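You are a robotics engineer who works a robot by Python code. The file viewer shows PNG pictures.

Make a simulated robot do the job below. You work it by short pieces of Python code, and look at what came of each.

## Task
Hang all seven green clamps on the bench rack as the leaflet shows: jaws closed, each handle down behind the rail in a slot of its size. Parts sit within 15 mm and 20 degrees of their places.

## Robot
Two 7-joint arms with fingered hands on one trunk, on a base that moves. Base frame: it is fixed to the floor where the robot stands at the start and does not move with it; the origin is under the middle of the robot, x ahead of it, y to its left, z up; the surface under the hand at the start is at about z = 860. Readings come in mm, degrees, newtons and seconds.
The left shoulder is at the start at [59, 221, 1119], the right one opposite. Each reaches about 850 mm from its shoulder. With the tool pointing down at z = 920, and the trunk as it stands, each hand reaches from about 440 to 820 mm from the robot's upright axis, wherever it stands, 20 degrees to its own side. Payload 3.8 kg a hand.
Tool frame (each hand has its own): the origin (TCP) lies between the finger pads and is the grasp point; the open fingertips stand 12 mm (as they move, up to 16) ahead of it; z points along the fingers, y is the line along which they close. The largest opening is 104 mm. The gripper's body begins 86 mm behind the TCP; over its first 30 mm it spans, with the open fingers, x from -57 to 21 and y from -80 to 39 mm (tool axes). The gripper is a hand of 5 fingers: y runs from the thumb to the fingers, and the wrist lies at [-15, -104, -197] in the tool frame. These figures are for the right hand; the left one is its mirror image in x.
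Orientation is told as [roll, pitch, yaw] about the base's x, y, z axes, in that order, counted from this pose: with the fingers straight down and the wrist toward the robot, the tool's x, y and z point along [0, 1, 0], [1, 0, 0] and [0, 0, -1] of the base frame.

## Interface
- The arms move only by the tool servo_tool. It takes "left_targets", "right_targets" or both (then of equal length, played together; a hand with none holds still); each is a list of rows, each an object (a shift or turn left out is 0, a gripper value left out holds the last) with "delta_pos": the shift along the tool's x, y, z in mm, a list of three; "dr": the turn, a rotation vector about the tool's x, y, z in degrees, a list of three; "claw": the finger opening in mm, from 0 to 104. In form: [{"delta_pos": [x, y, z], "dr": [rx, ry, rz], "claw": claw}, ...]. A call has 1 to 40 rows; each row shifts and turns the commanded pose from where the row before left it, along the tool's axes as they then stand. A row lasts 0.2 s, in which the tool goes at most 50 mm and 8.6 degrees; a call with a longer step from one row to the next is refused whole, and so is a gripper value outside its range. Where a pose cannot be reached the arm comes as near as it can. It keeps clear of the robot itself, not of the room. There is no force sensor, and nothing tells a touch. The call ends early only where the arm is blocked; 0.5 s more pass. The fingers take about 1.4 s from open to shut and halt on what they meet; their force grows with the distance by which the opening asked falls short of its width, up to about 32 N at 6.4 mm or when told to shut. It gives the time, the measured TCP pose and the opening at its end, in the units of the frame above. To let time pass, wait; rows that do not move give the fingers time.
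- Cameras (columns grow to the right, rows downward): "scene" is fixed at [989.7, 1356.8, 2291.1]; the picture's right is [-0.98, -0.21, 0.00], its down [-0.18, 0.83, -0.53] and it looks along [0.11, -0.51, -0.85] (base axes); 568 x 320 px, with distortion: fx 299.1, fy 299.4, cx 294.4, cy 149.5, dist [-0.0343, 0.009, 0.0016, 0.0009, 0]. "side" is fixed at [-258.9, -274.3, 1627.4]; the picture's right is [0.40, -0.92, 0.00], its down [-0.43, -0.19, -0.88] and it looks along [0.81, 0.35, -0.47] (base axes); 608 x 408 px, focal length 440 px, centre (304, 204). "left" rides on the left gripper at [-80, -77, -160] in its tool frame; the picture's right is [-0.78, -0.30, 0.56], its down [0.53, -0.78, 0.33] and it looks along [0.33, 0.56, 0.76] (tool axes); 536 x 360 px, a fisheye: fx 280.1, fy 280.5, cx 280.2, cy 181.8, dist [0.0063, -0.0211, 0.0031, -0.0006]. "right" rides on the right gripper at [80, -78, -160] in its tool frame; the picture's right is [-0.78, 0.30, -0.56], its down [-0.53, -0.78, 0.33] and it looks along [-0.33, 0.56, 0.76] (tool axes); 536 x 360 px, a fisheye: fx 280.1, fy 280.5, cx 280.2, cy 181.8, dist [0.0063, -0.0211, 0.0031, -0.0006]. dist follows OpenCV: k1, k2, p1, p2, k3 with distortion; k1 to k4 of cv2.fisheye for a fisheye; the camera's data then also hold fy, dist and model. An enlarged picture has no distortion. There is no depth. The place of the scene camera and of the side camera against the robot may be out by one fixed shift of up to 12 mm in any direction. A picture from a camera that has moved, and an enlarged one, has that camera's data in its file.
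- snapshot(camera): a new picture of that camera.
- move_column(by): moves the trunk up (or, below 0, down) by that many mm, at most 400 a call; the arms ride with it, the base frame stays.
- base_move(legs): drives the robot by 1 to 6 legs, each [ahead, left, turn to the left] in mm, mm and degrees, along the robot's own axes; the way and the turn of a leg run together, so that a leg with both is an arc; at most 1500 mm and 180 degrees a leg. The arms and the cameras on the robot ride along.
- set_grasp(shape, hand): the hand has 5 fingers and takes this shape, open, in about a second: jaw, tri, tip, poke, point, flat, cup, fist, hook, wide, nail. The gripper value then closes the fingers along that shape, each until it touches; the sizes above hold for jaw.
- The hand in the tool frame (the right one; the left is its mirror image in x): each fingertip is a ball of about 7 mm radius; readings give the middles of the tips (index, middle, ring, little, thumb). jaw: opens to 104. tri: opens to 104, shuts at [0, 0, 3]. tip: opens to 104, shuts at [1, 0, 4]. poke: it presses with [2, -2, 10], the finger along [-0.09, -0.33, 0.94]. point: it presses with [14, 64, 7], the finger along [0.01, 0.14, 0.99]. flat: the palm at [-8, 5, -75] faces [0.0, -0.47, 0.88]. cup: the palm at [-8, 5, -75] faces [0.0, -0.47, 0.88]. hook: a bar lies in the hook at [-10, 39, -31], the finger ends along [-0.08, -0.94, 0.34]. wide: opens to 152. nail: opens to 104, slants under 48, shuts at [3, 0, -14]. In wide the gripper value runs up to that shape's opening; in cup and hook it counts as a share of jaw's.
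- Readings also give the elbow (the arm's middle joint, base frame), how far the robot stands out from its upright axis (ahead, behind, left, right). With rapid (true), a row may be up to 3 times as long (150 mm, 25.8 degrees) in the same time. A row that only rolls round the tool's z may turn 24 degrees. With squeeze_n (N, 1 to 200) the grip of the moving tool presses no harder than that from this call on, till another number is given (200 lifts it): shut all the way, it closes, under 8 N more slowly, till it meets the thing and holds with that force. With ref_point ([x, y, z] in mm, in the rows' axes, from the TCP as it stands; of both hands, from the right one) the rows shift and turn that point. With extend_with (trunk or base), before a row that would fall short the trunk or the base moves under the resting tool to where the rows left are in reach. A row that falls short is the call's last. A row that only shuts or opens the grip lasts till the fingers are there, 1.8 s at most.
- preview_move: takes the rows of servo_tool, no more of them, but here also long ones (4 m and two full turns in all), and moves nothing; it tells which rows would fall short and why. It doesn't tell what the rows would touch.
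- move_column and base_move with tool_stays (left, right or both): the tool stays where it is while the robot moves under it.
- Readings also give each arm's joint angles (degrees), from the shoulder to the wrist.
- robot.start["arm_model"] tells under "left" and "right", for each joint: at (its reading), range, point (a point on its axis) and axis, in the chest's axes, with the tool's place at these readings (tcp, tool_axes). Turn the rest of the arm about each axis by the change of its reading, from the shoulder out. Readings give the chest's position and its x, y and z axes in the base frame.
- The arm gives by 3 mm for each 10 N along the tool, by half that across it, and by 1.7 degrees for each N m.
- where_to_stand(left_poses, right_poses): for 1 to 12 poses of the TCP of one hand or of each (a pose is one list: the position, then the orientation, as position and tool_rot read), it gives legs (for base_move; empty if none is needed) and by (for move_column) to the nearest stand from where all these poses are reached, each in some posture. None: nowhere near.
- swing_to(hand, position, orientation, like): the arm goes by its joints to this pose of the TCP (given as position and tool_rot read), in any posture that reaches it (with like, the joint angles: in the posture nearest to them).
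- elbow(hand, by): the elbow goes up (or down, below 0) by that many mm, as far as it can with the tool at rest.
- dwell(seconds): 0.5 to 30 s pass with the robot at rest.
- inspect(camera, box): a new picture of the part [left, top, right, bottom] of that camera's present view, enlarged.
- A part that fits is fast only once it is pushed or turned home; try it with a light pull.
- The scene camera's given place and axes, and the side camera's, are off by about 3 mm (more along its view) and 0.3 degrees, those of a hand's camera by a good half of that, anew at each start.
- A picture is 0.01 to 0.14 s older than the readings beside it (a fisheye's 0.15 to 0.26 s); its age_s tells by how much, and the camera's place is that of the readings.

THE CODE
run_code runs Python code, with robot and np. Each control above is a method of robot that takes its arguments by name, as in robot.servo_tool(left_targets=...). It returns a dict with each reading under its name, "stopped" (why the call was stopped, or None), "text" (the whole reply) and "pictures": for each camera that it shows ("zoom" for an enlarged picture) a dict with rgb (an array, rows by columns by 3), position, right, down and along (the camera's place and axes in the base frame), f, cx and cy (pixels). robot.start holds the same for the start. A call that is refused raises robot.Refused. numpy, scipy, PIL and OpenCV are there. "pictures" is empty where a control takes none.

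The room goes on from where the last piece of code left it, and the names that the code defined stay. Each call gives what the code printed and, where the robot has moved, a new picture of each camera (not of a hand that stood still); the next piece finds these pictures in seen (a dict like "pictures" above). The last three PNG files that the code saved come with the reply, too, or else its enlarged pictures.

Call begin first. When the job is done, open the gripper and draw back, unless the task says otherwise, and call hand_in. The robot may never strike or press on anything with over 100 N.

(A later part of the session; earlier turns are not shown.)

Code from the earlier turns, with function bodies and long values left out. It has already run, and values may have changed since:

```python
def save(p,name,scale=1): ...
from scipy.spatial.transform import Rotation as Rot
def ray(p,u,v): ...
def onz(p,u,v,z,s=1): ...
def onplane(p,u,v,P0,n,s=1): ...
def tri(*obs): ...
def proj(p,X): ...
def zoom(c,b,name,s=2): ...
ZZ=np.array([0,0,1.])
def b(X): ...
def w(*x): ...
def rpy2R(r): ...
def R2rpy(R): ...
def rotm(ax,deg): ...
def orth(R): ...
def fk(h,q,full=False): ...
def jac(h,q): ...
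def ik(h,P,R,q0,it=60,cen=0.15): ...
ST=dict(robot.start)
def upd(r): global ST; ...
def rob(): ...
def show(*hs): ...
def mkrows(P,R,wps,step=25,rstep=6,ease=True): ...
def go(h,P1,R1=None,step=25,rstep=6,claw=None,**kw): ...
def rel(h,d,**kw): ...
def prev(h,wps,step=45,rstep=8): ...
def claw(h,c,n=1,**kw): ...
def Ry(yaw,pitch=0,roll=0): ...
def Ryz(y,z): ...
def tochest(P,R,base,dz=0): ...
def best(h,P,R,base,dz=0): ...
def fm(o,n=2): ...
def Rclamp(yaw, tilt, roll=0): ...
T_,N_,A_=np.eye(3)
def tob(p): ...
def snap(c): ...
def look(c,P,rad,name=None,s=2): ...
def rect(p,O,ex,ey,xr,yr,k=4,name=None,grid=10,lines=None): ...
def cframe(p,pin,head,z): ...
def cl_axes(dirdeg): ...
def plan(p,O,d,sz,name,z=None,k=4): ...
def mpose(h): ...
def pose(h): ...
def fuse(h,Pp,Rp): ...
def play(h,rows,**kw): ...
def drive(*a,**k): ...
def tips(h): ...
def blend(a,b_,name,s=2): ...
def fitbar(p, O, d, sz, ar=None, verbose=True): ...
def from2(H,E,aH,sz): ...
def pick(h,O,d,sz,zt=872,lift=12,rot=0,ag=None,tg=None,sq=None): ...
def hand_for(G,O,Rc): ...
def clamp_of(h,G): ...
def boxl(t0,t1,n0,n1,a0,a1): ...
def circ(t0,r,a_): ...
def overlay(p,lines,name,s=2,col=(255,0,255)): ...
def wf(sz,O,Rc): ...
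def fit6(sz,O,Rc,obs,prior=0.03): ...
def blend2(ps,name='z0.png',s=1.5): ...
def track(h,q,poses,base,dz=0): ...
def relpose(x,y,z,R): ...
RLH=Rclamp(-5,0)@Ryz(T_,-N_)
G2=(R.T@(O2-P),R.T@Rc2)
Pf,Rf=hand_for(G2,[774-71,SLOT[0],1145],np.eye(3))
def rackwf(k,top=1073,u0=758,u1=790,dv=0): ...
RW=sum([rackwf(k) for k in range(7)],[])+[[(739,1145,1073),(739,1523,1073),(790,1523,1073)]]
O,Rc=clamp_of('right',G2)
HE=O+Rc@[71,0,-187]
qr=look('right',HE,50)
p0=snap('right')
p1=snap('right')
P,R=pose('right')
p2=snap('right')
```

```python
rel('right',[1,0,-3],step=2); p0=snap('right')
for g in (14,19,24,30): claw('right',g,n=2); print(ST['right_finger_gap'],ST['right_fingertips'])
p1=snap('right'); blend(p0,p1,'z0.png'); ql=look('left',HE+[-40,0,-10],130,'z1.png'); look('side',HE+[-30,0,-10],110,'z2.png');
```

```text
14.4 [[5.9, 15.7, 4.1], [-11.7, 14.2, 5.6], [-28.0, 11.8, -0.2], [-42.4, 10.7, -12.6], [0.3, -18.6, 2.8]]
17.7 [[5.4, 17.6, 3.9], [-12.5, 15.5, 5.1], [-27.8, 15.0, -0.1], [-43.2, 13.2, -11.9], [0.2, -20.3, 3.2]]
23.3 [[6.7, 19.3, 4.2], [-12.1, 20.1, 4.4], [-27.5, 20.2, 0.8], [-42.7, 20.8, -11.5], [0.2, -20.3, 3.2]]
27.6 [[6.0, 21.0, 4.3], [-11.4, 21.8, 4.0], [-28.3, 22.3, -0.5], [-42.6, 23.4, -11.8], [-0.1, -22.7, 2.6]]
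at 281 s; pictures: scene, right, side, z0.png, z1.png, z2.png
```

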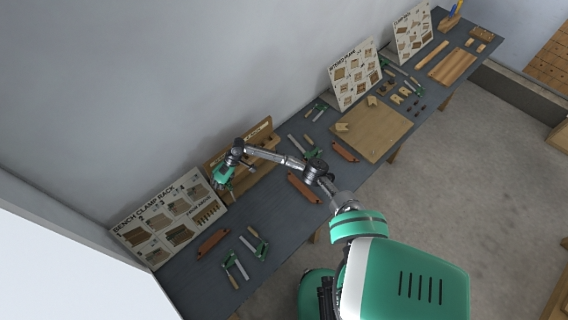

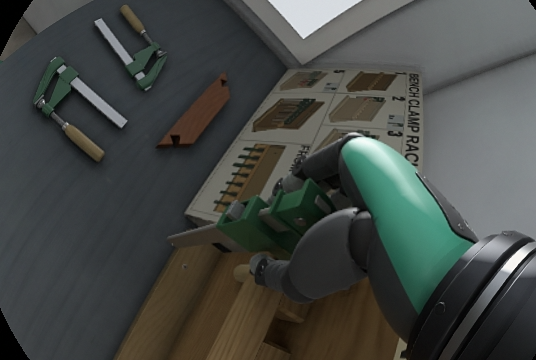

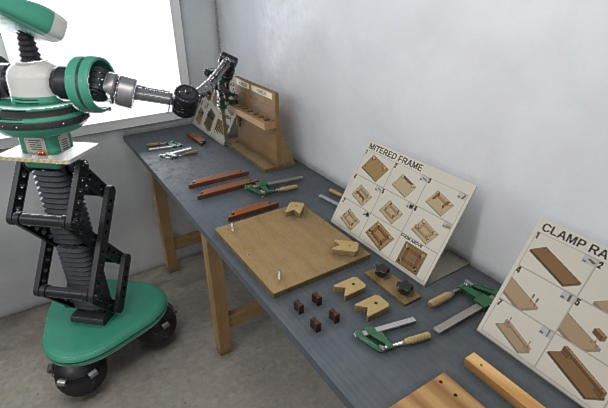

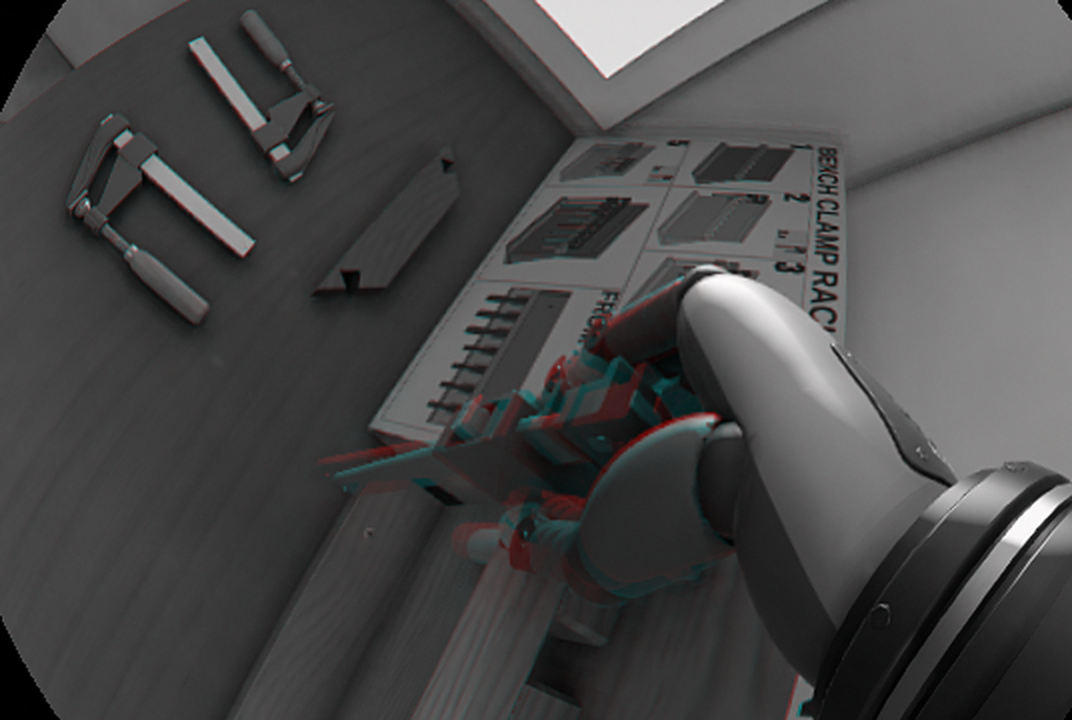

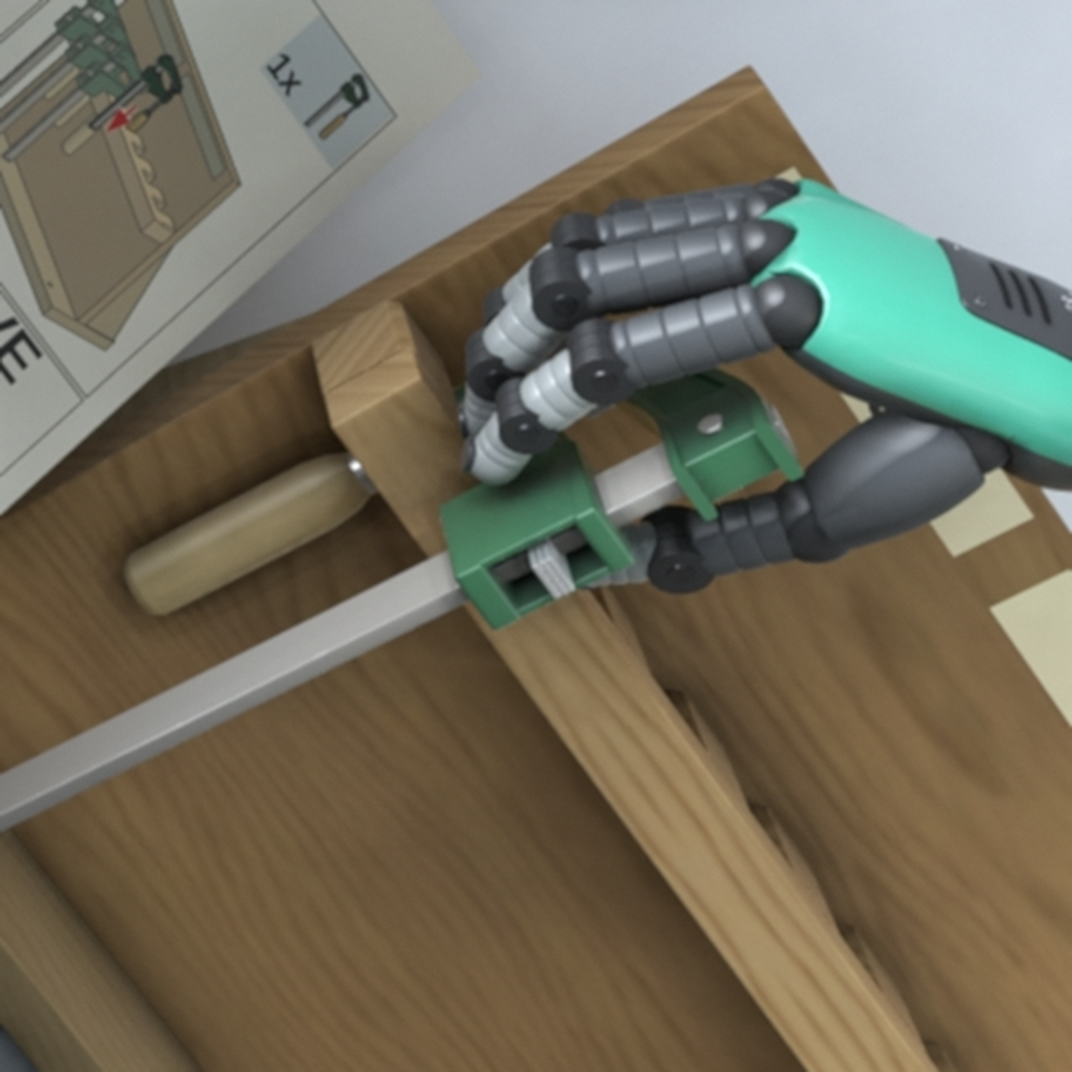

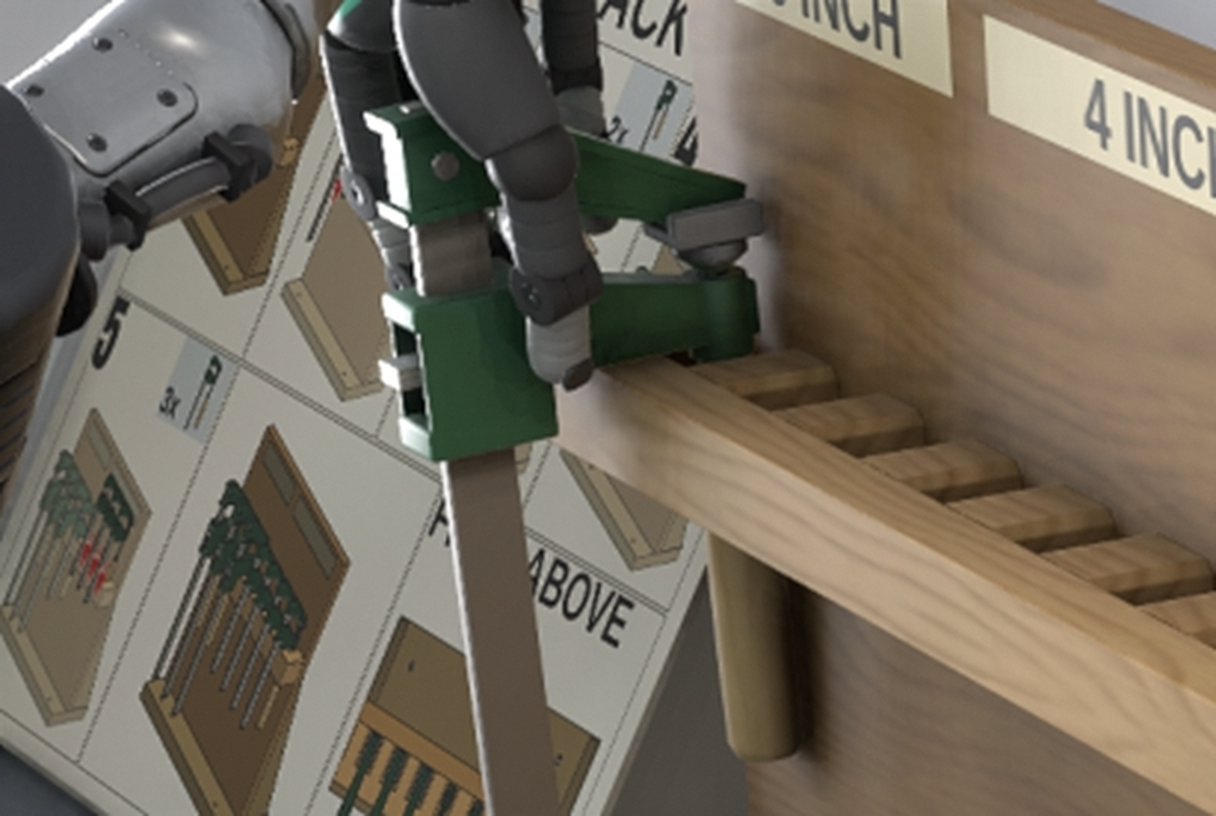

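```python
P,R=pose('right'); play('right',mkrows(P,R,[(P+[-15,0,75],R),(P+[-90,-20,120],R)],step=8))
O=np.array([700,1483,1143.]); Rc=rotm([0,1,0],-3)
qr=look('right',O+[30,0,-80],110); overlay(qr,wf(6,O,Rc)+RW,'z0.png'); ql=look('left',O+[30,0,-100],150); overlay(ql,wf(6,O,Rc)+RW,'z1.png'); look('side',O+[30,0,-100],150,'z2.png');
```

```text
at 290 s; pictures: scene, right, side, z0.png, z1.png, z2.png
```

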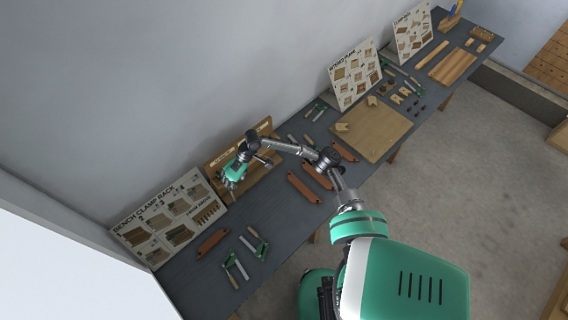

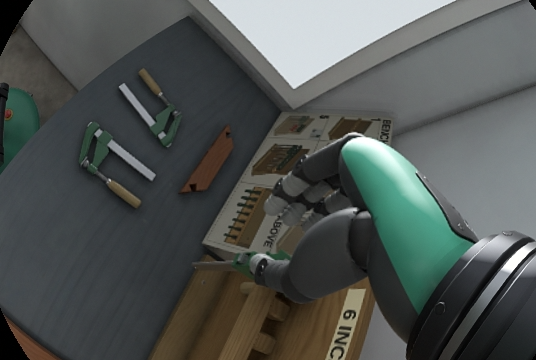

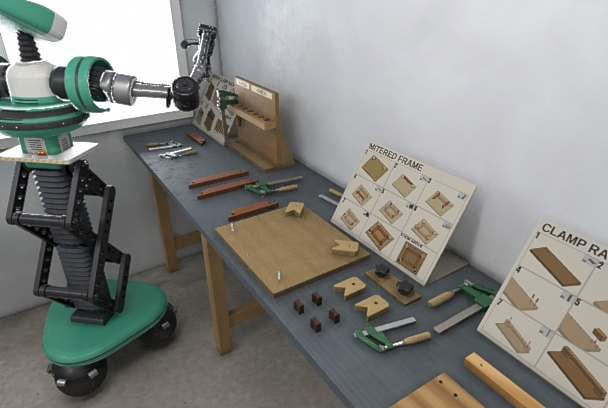

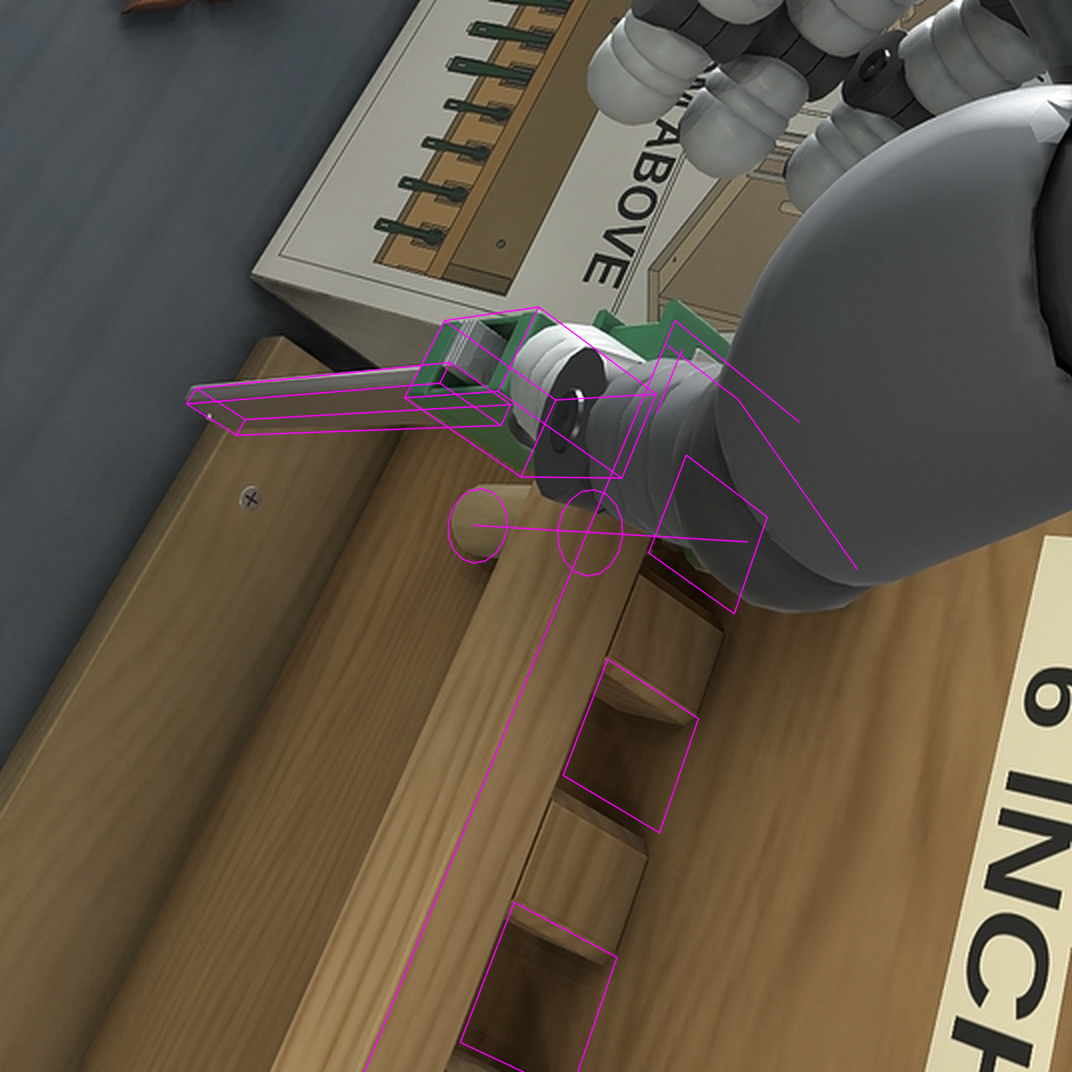

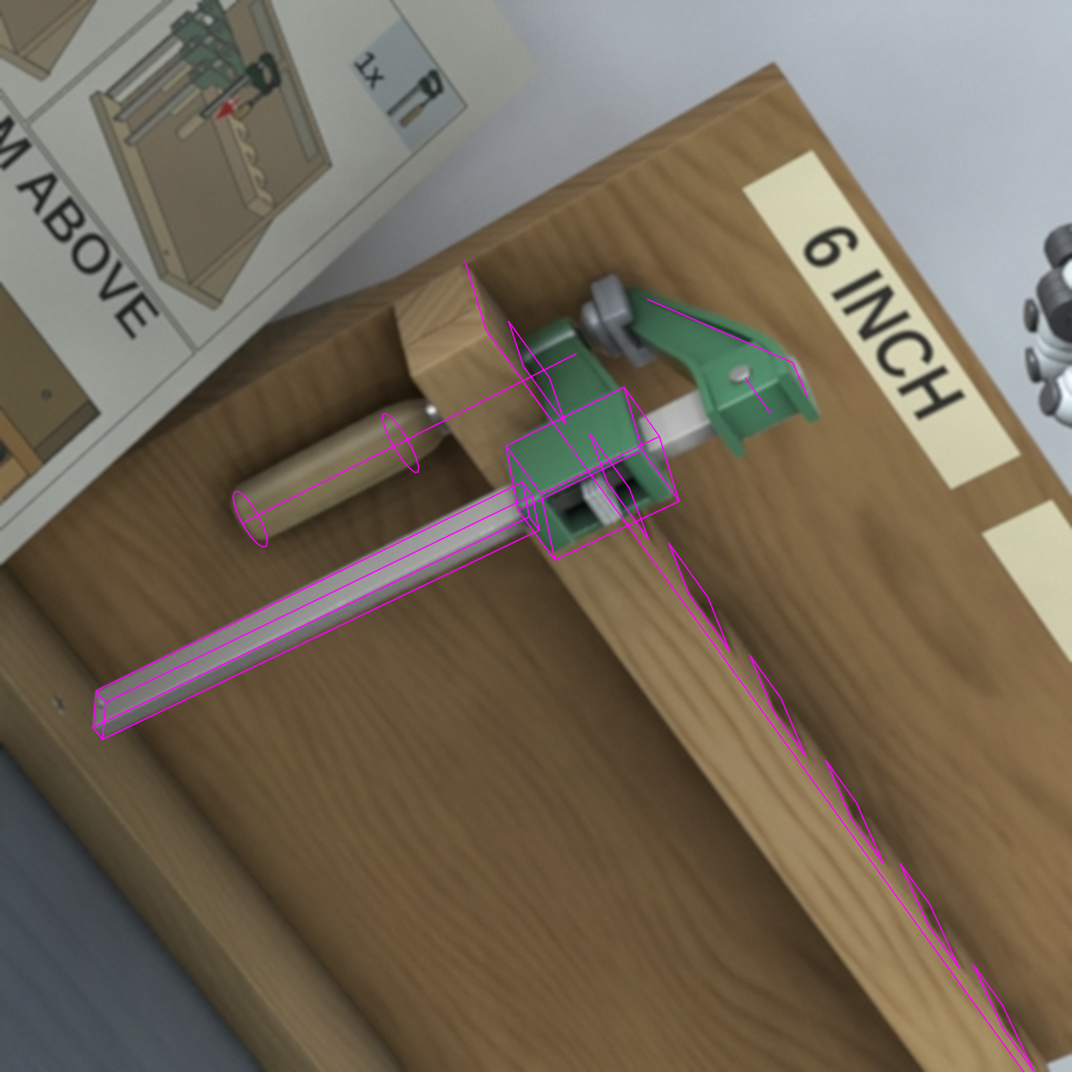

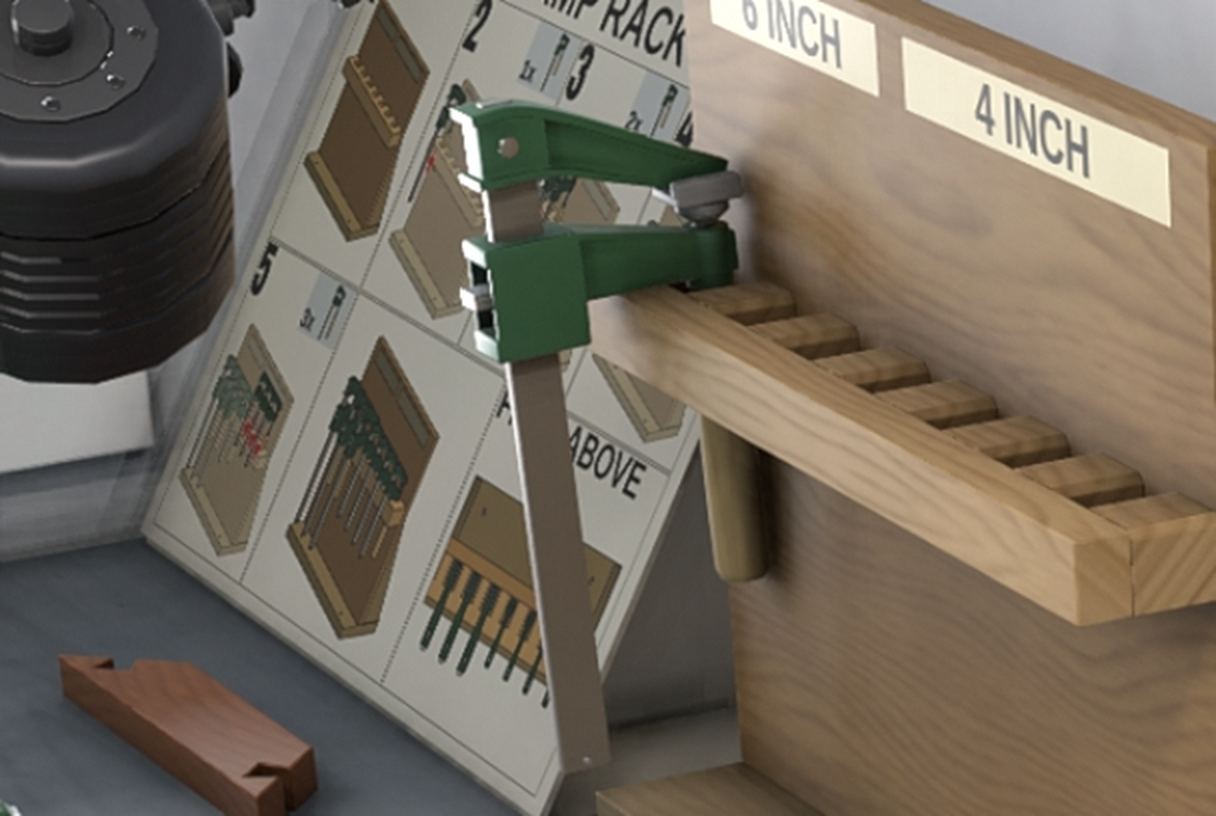

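```python
SLOT=[1483-50*i for i in range(7)]; RW=sum([rackwf(k) for k in range(7)],[])+[[(739,1144,1073),(739,1522,1073),(790,1522,1073)]]
def tuck(h,z=1170):
    P,R=relpose(440,190,z,Ry(-50,-15)) if h=='left' else relpose(440,-200,z,Ry(55,-15))
    return go(h,P,R,step=35,rstep=7)
tuck('right',1200); 
go('left',*relpose(430,60,1130,RLH),step=25)
drive(-20,1100,0); tuck('left'); show()
dC=172.; t,a=cl_axes(dC); OC=np.array([585,1040,870.]); PG=OC-77*a+33*t; RG=Ryz(t,-ZZ); print(PG)
for hd in (-25,-35,-45):
  for v0 in (950,1020,1100):
    print(hd,v0,*track('left',ST['left_joint angles'],[(PG+[-100,0,200],RG),(PG+[0,0,100],RG),(PG+[0,0,2],RG)],(-5,v0,hd)))
p=look('right',OC-110*a+10*t,150,'z0.png'); OC,dC=fitbar(p,OC,dC,6); plan(p,OC,dC,6,'z1.png');
```

```text
t 305.4 robot [ -18.1 1104.1   -0.6] chest [ -37.3 1107.2 1275.3] travel [-346.0, 111.0] out [499.0, 366.0, 563.0, 559.0]
left [ 424.  1288.5 1170. ] rpy [  0.  -14.9 -50.7] gap 95.2 q [ 38.  66. -18. 122.  91. -66.  -8.] elbow [ 102. 1589. 1189.]
right [ 415.7  904.6 1201.1] rpy [  0.1 -15.1  55. ] gap 27.7 q [ 40.  64. -13. 118.  97. -73. -15.] elbow [ 104.  626. 1185.]
[656.7 996.6 870. ]
-25 950 [31, 33, 21] [ 58.  28. -43.  23.  90. -76. -94.]
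-25 1020 [33, 36, -99] [ 65.  15. -45.   6.  88. -72. -96.]
-25 1100 [35, 9, -99] [ 68.   6. -47.   2.  88. -68. -93.]
-35 950 [38, 34, 40] [ 37.  47. -30.  50.  91. -75. -83.]
-35 1020 [36, 37, 43] [ 45.  40. -37.  45.  90. -71. -79.]
-35 1100 [36, 40, 29] [ 54.  28. -42.  31.  87. -68. -79.]
-45 950 [28, 39, 43] [ 13.  58. -10.  62.  96. -72. -80.]
-45 1020 [39, 40, 46] [ 24.  54. -22.  61.  93. -69. -74.]
-45 1100 [41, 41, 48] [ 37.  45. -31.  53.  88. -67. -70.]
fit [ 584.8 1037.7  870. ] dir 172.3 rms 0.11
at 306 s; pictures: scene, right, left, side, z0.png, z1.png
```

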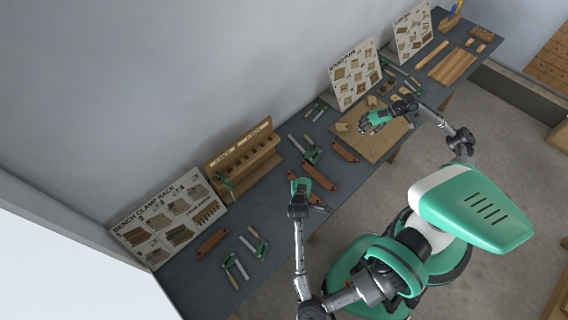

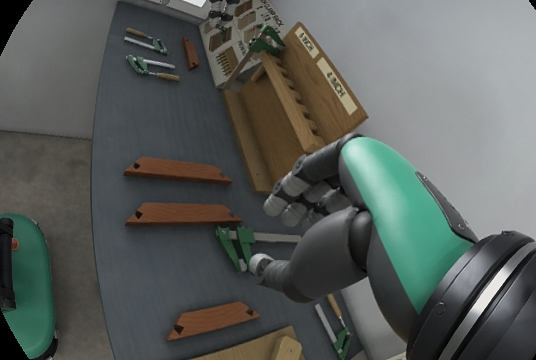

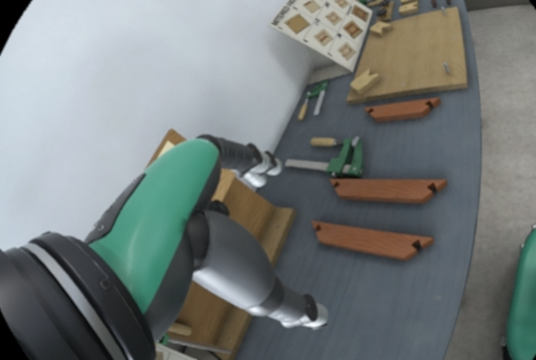

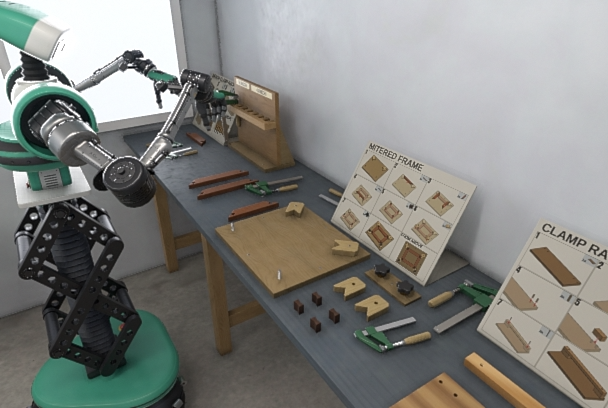

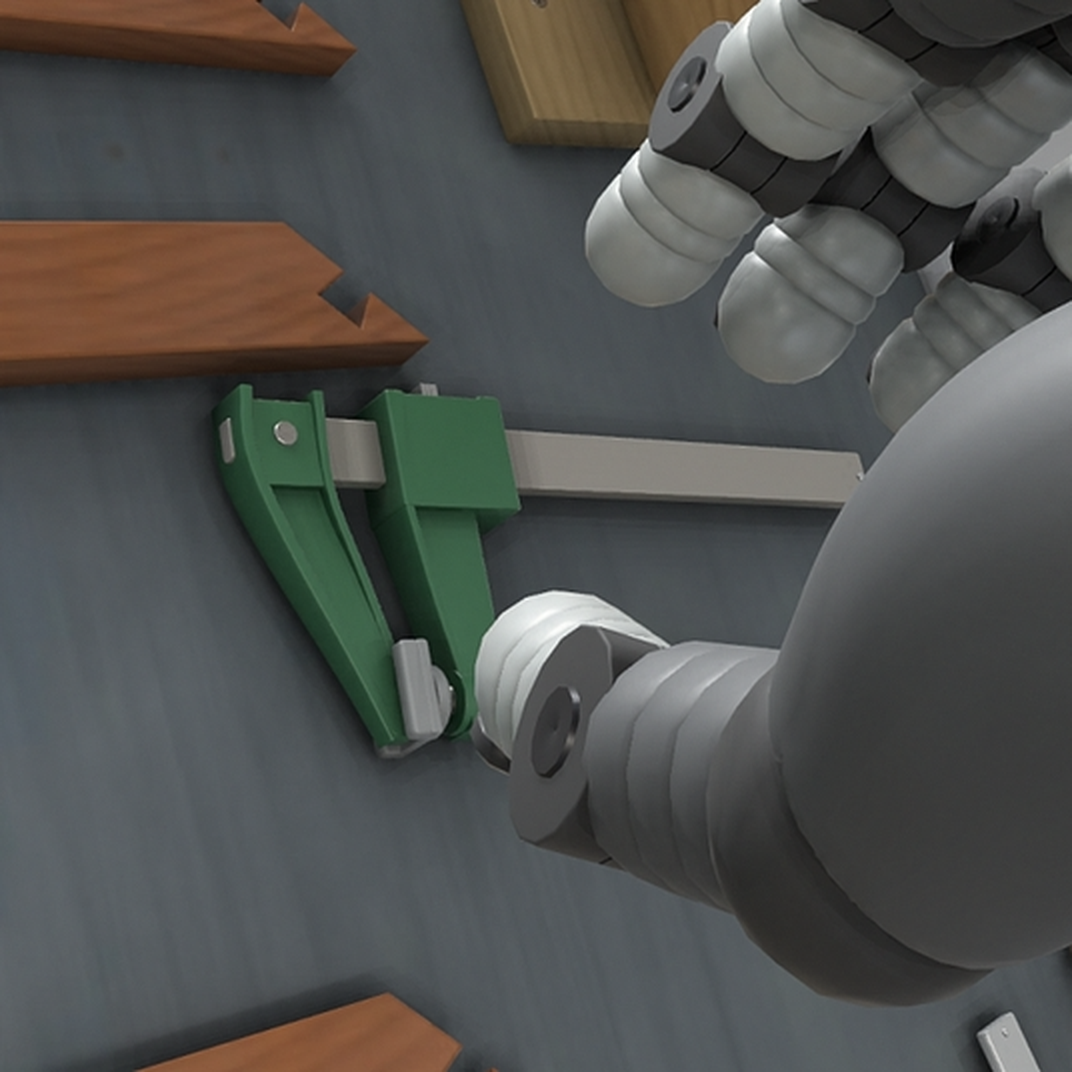

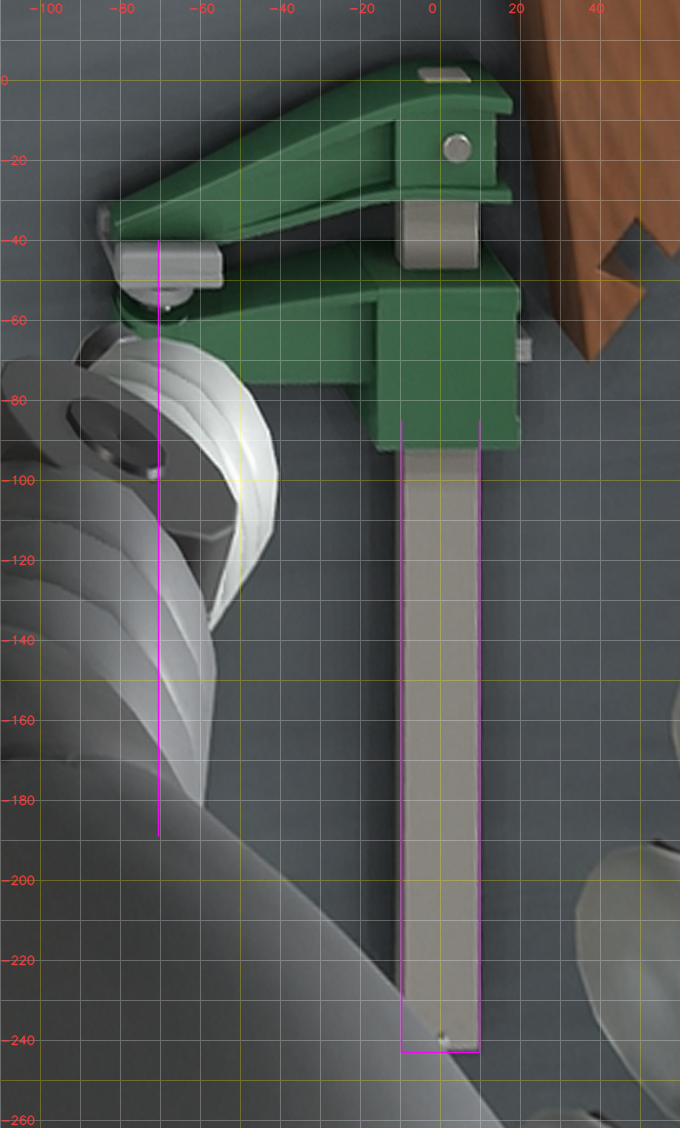

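```python
r=drive(-10,1030,-40); print(r.get('cut short'))
t,a=cl_axes(dC); PG=OC-77*a+33*t; RG=Ryz(t,-ZZ)
print(prev('left',[(PG+[-70,0,200],RG),(PG+[0,0,90],RG),(PG+[0,0,2],RG)]))
play('left',mkrows(*pose('left'),[(PG+[-70,0,200],RG),(PG+[0,0,90],RG)],step=30,rstep=7)); claw('left',104); show(); print(tips('left'))
pL=look('left',OC-90*a+20*t,130,'z1.png'); plan(pL,OC,dC,6,'z0.png',z=872); look('side',PG+[0,0,150],220,'z2.png');
```

```text
None
every row is in reach
left fingertips at the last pose, as now bent (base frame): [[1048.0, 435.0, 869.0], [1061.0, 424.0, 868.0], [1117.0, 463.0, 928.0], [1128.0, 457.0, 933.0], [1133.0, 519.0, 871.0]]
t 315.1 robot [ -12.2 1033.7  -39.7] chest [ -24.2 1045.6 1276.1] travel [-346.0, 111.0] out [601.0, 378.0, 549.0, 559.0]
left [656.7 994.3 959.3] rpy [ -0.1  -0.1 -97.5] gap 95.2 q [ 44.  51. -28.  64.  89. -78. -65.] elbow [ 401. 1260. 1148.]
right [ 198.2  600.  1199.4] rpy [  0.1 -15.2  15.6] gap 27.7 q [ 40.  64. -13. 118.  97. -73. -15.] elbow [-220.  581. 1186.]
gap 95.2 idx [-9.2, 58.7, 2.5] mid [8.8, 59.5, 4.0] th [0.5, -60.8, 1.4]
at 317 s; pictures: scene, right, left, side, z1.png, z0.png, z2.png
```

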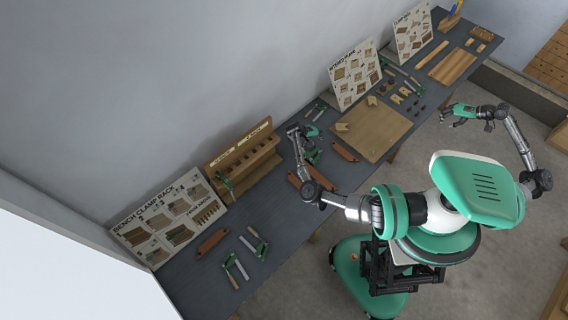

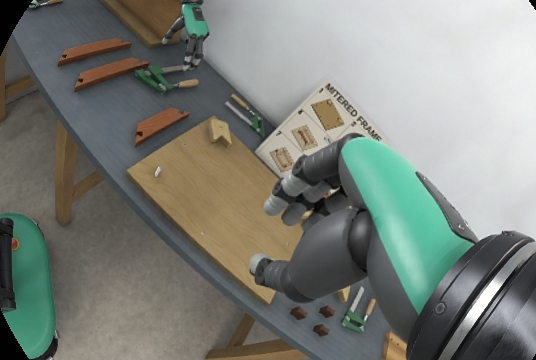

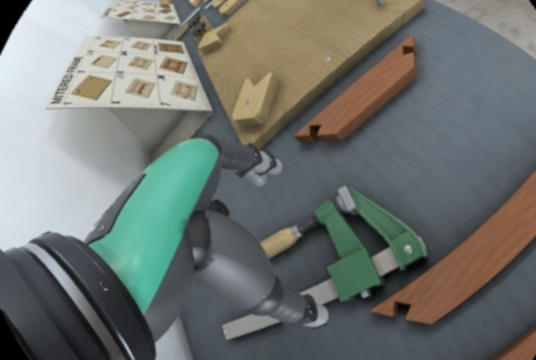

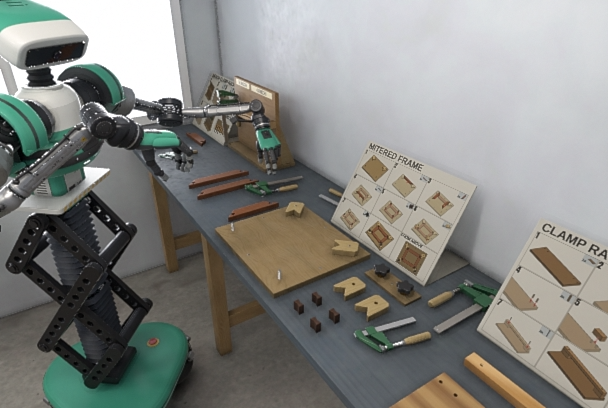

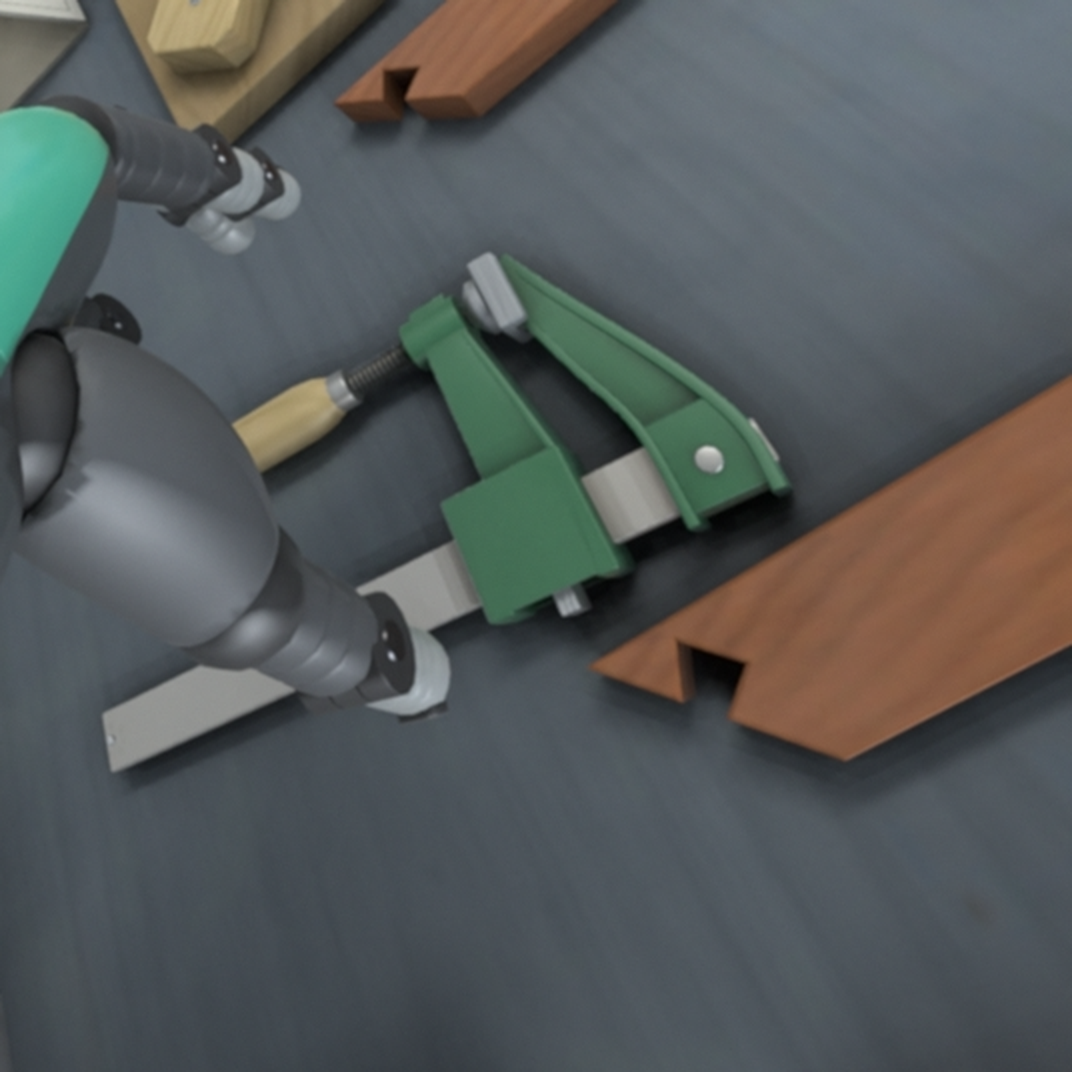

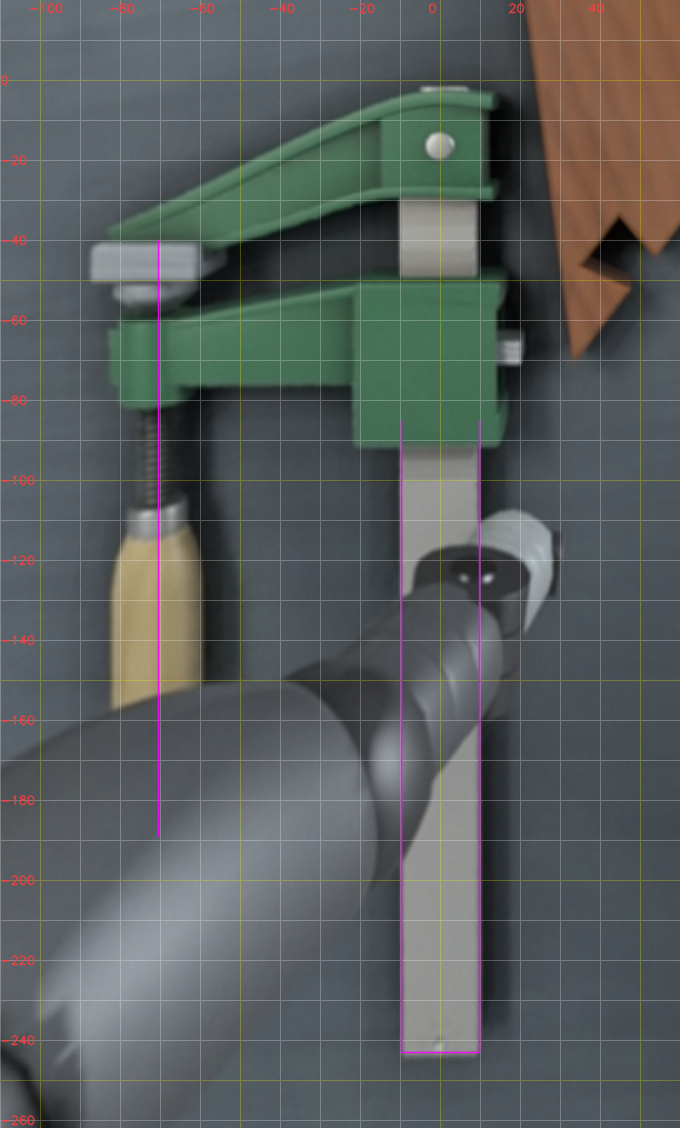

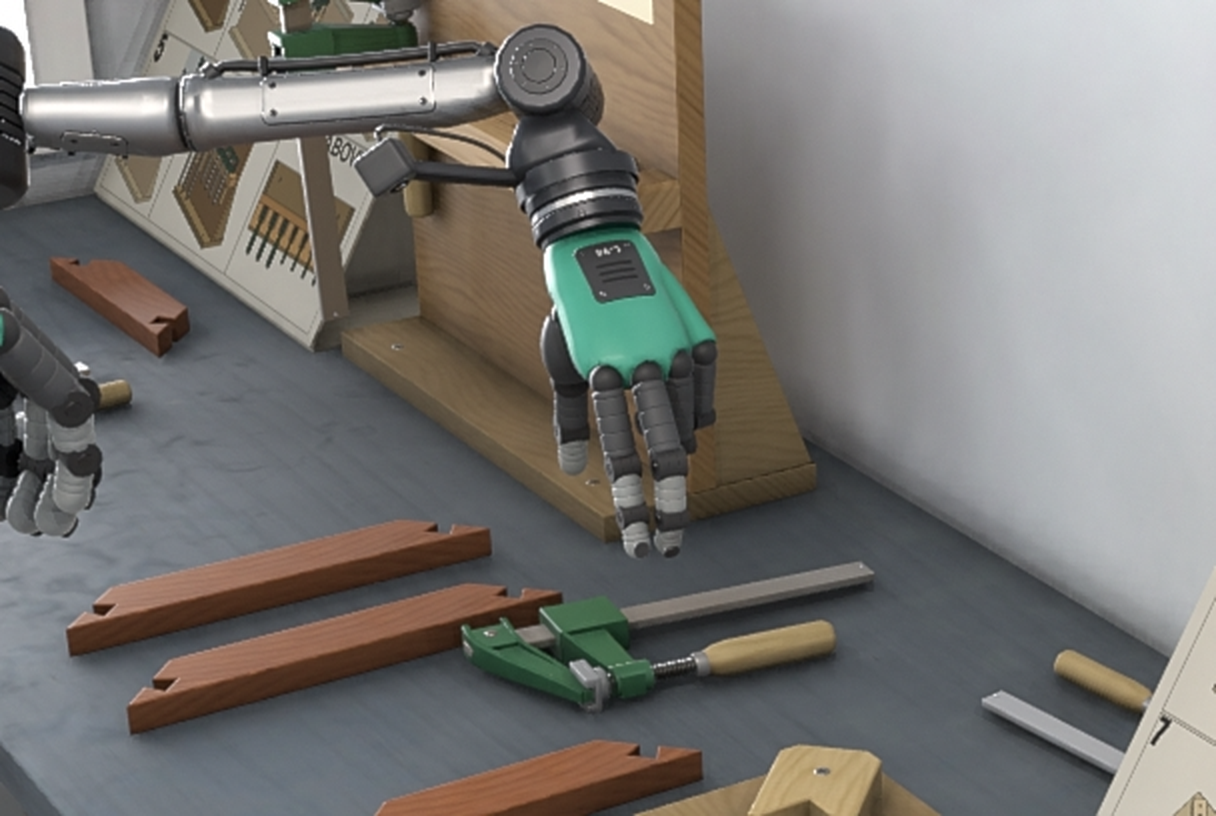

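```python
OC=OC-4*a+0.4*t
G,pg=pick('left',OC,dC,6,zt=871.5,lift=14); look('side',PG+[0,0,20],130,'z1.png');
```

```text
[-0.2  0.   0.2] gap 95.2 idx [-9.2, 58.7, 2.5] mid [8.8, 59.5, 4.0] th [0.5, -60.8, 1.4]
gap 90.2 idx [-9.6, 54.2, 3.5] mid [7.5, 50.2, 3.7] th [0.2, -52.6, 3.1]
gap 90.2 idx [-9.6, 54.2, 3.5] mid [7.5, 50.2, 3.7] th [0.2, -52.6, 3.1]
at 327 s; pictures: scene, left, side, z0.png, z1.png
```

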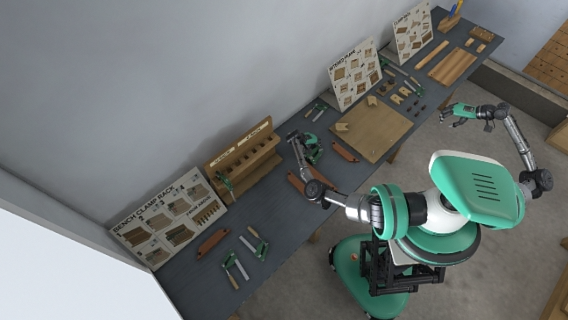

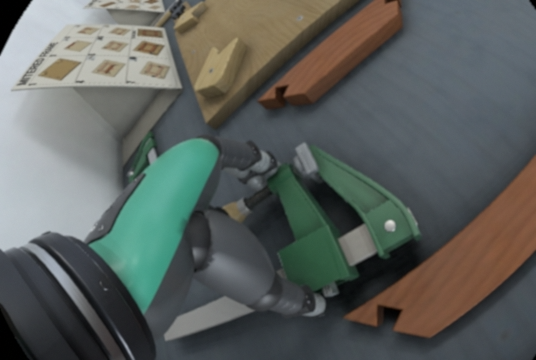

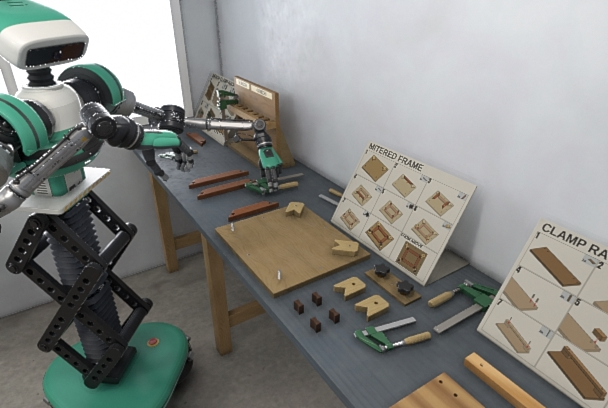

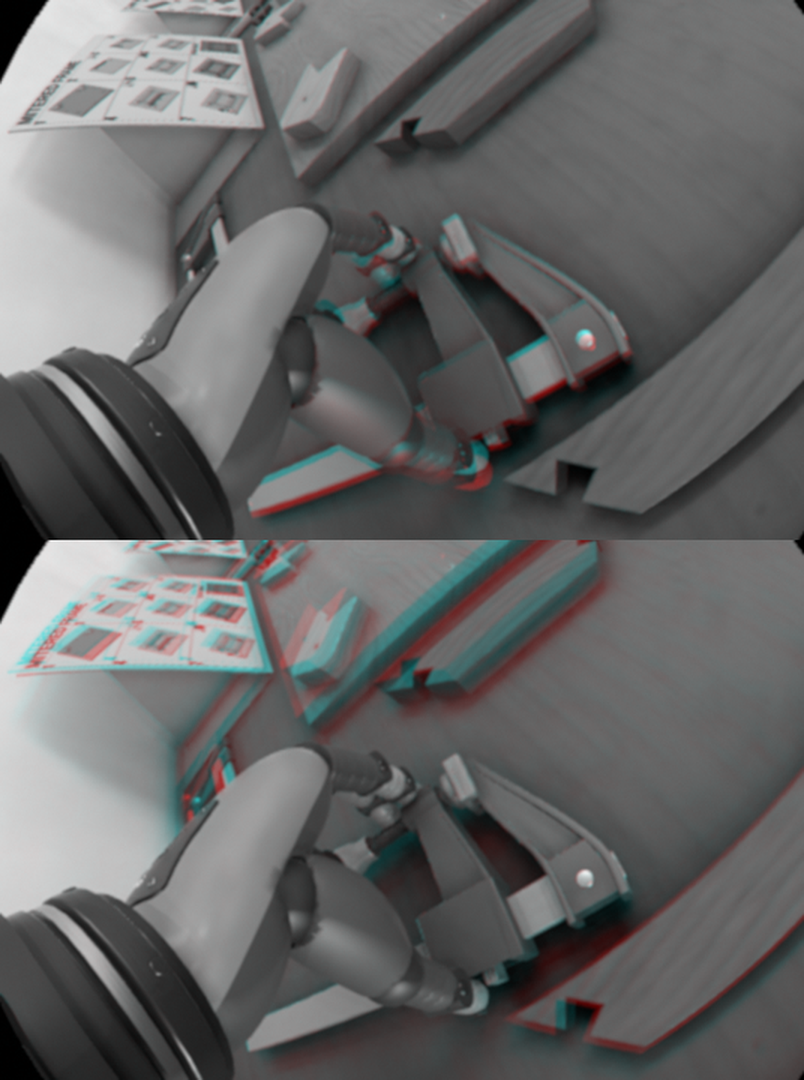

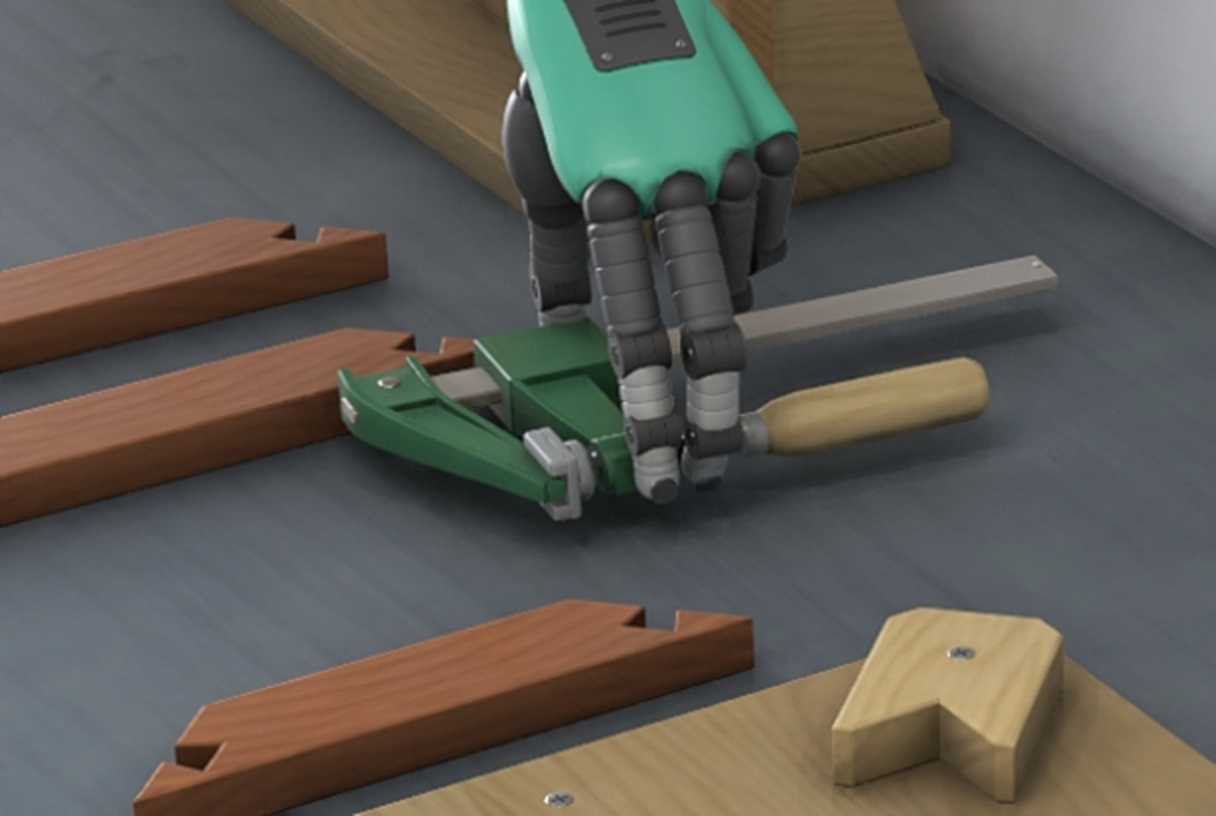

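```python
P,R=pose('left'); G[1][:]=G[1]  # nominal in-hand pose
GN6=(np.array([-74,-34.2,5.5]),Rot.from_rotvec(np.radians([0,0,0])).as_matrix()@Ryz(T_,-N_).T@rotm([1,0,0],3.3)@rotm([0,1,0],-1.4))
def upright(G,x,y,z,yaw):
    O,Rc=relpose(x,y,z,Rclamp(yaw,0)); return hand_for(G,O,Rc)
Pu,Ru=upright(GN6,450,20,1165,-20)
wp=[(P+[0,0,70],R),([520,990,1020],R),(Pu,Ru)]; print(prev('left',wp))
go('right',*relpose(400,-330,1230,Ry(60,-10)),step=30)
go('left',*wp[0],step=12); go('left',*wp[1],step=15); go('left',*wp[2],step=15,rstep=4); show('left'); print(tips('left'))
blend(pg,snap('left'),'z0.png')
for yaw in (-10,-25,-40):
  for x,y in ((413,-234),(440,-200),(400,-150)):
    O=np.array([x,y,1140.]); Rc=Rclamp(yaw,0)
    print(yaw,x,y,track('left',ST['left_joint angles'],[hand_for(GN6,O,Rc)],(0,0,0)),track('right',ST['right_joint angles'],[(O+Rc@[17,0,30],Rc@Ryz(N_,-A_)),(O+Rc@[17,0,-59],Rc@Ryz(N_,-A_))],(0,0,0)))
```

```text
every row is in reach
left fingertips at the last pose, as now bent (base frame): [[701.0, 362.0, 1098.0], [699.0, 366.0, 1081.0], [770.0, 418.0, 1062.0], [774.0, 420.0, 1049.0], [706.0, 468.0, 1092.0]]
t 340.2 robot [ -12.2 1033.7  -39.7] chest [ -23.6 1045.  1275.5] travel [-346.0, 111.0] out [558.0, 378.0, 428.0, 570.0]
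left [ 364.6  733.7 1089.9] rpy [-93.3   1.5 -59.7] gap 88.0 q [ 24.  29. -27.  92. 120. -48.  14.] elbow [ 322. 1212. 1040.]
gap 88.0 idx [-9.2, 52.8, 4.1] mid [9.0, 47.7, 5.7] th [1.3, -53.0, 3.0]
-10 413 -234 ([29], array([ 27.,   6., -56.,  85.,  89., -10.,  32.])) ([24, 36], array([ 46.,  66., -40., 105., 105., -79., -49.]))
-10 440 -200 ([29], array([ 24.,   6., -47.,  84.,  96., -18.,  22.])) ([25, 36], array([ 54.,  58., -47., 100., 101., -79., -46.]))
-10 400 -150 ([41], array([ 18.,  18., -47.,  98.,  93., -17.,  28.])) ([28, 32], array([ 51.,  59., -46., 112.,  98., -76., -36.]))
-25 413 -234 ([21], array([ 28.,  -2., -44.,  72., 105., -35.,  10.])) ([30, 33], array([ 38.,  70., -33., 111.,  99., -72., -34.]))
-25 440 -200 ([22], array([ 29.,  -1., -40.,  69., 106., -41.,   8.])) ([30, 37], array([ 48.,  62., -42., 107.,  94., -73., -30.]))
-25 400 -150 ([32], array([ 21.,   9., -39.,  86., 104., -41.,  14.])) ([28, 26], array([ 46.,  63., -43., 118.,  90., -71., -19.]))
-40 413 -234 ([13], array([ 38., -10., -41.,  51., 112., -56.,   0.])) ([28, 26], array([ 31.,  74., -28., 118.,  91., -66., -16.]))
-40 440 -200 ([15], array([ 41.,  -8., -36.,  47., 112., -61.,  -1.])) ([32, 30], array([ 44.,  66., -39., 114.,  85., -68., -12.]))
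-40 400 -150 ([26], array([ 29.,   3., -37.,  70., 109., -60.,   8.])) ([22, 19], array([ 44.,  66., -42., 125.,  80., -68.,   0.]))
at 340 s; pictures: scene, right, left, side, z0.png
```

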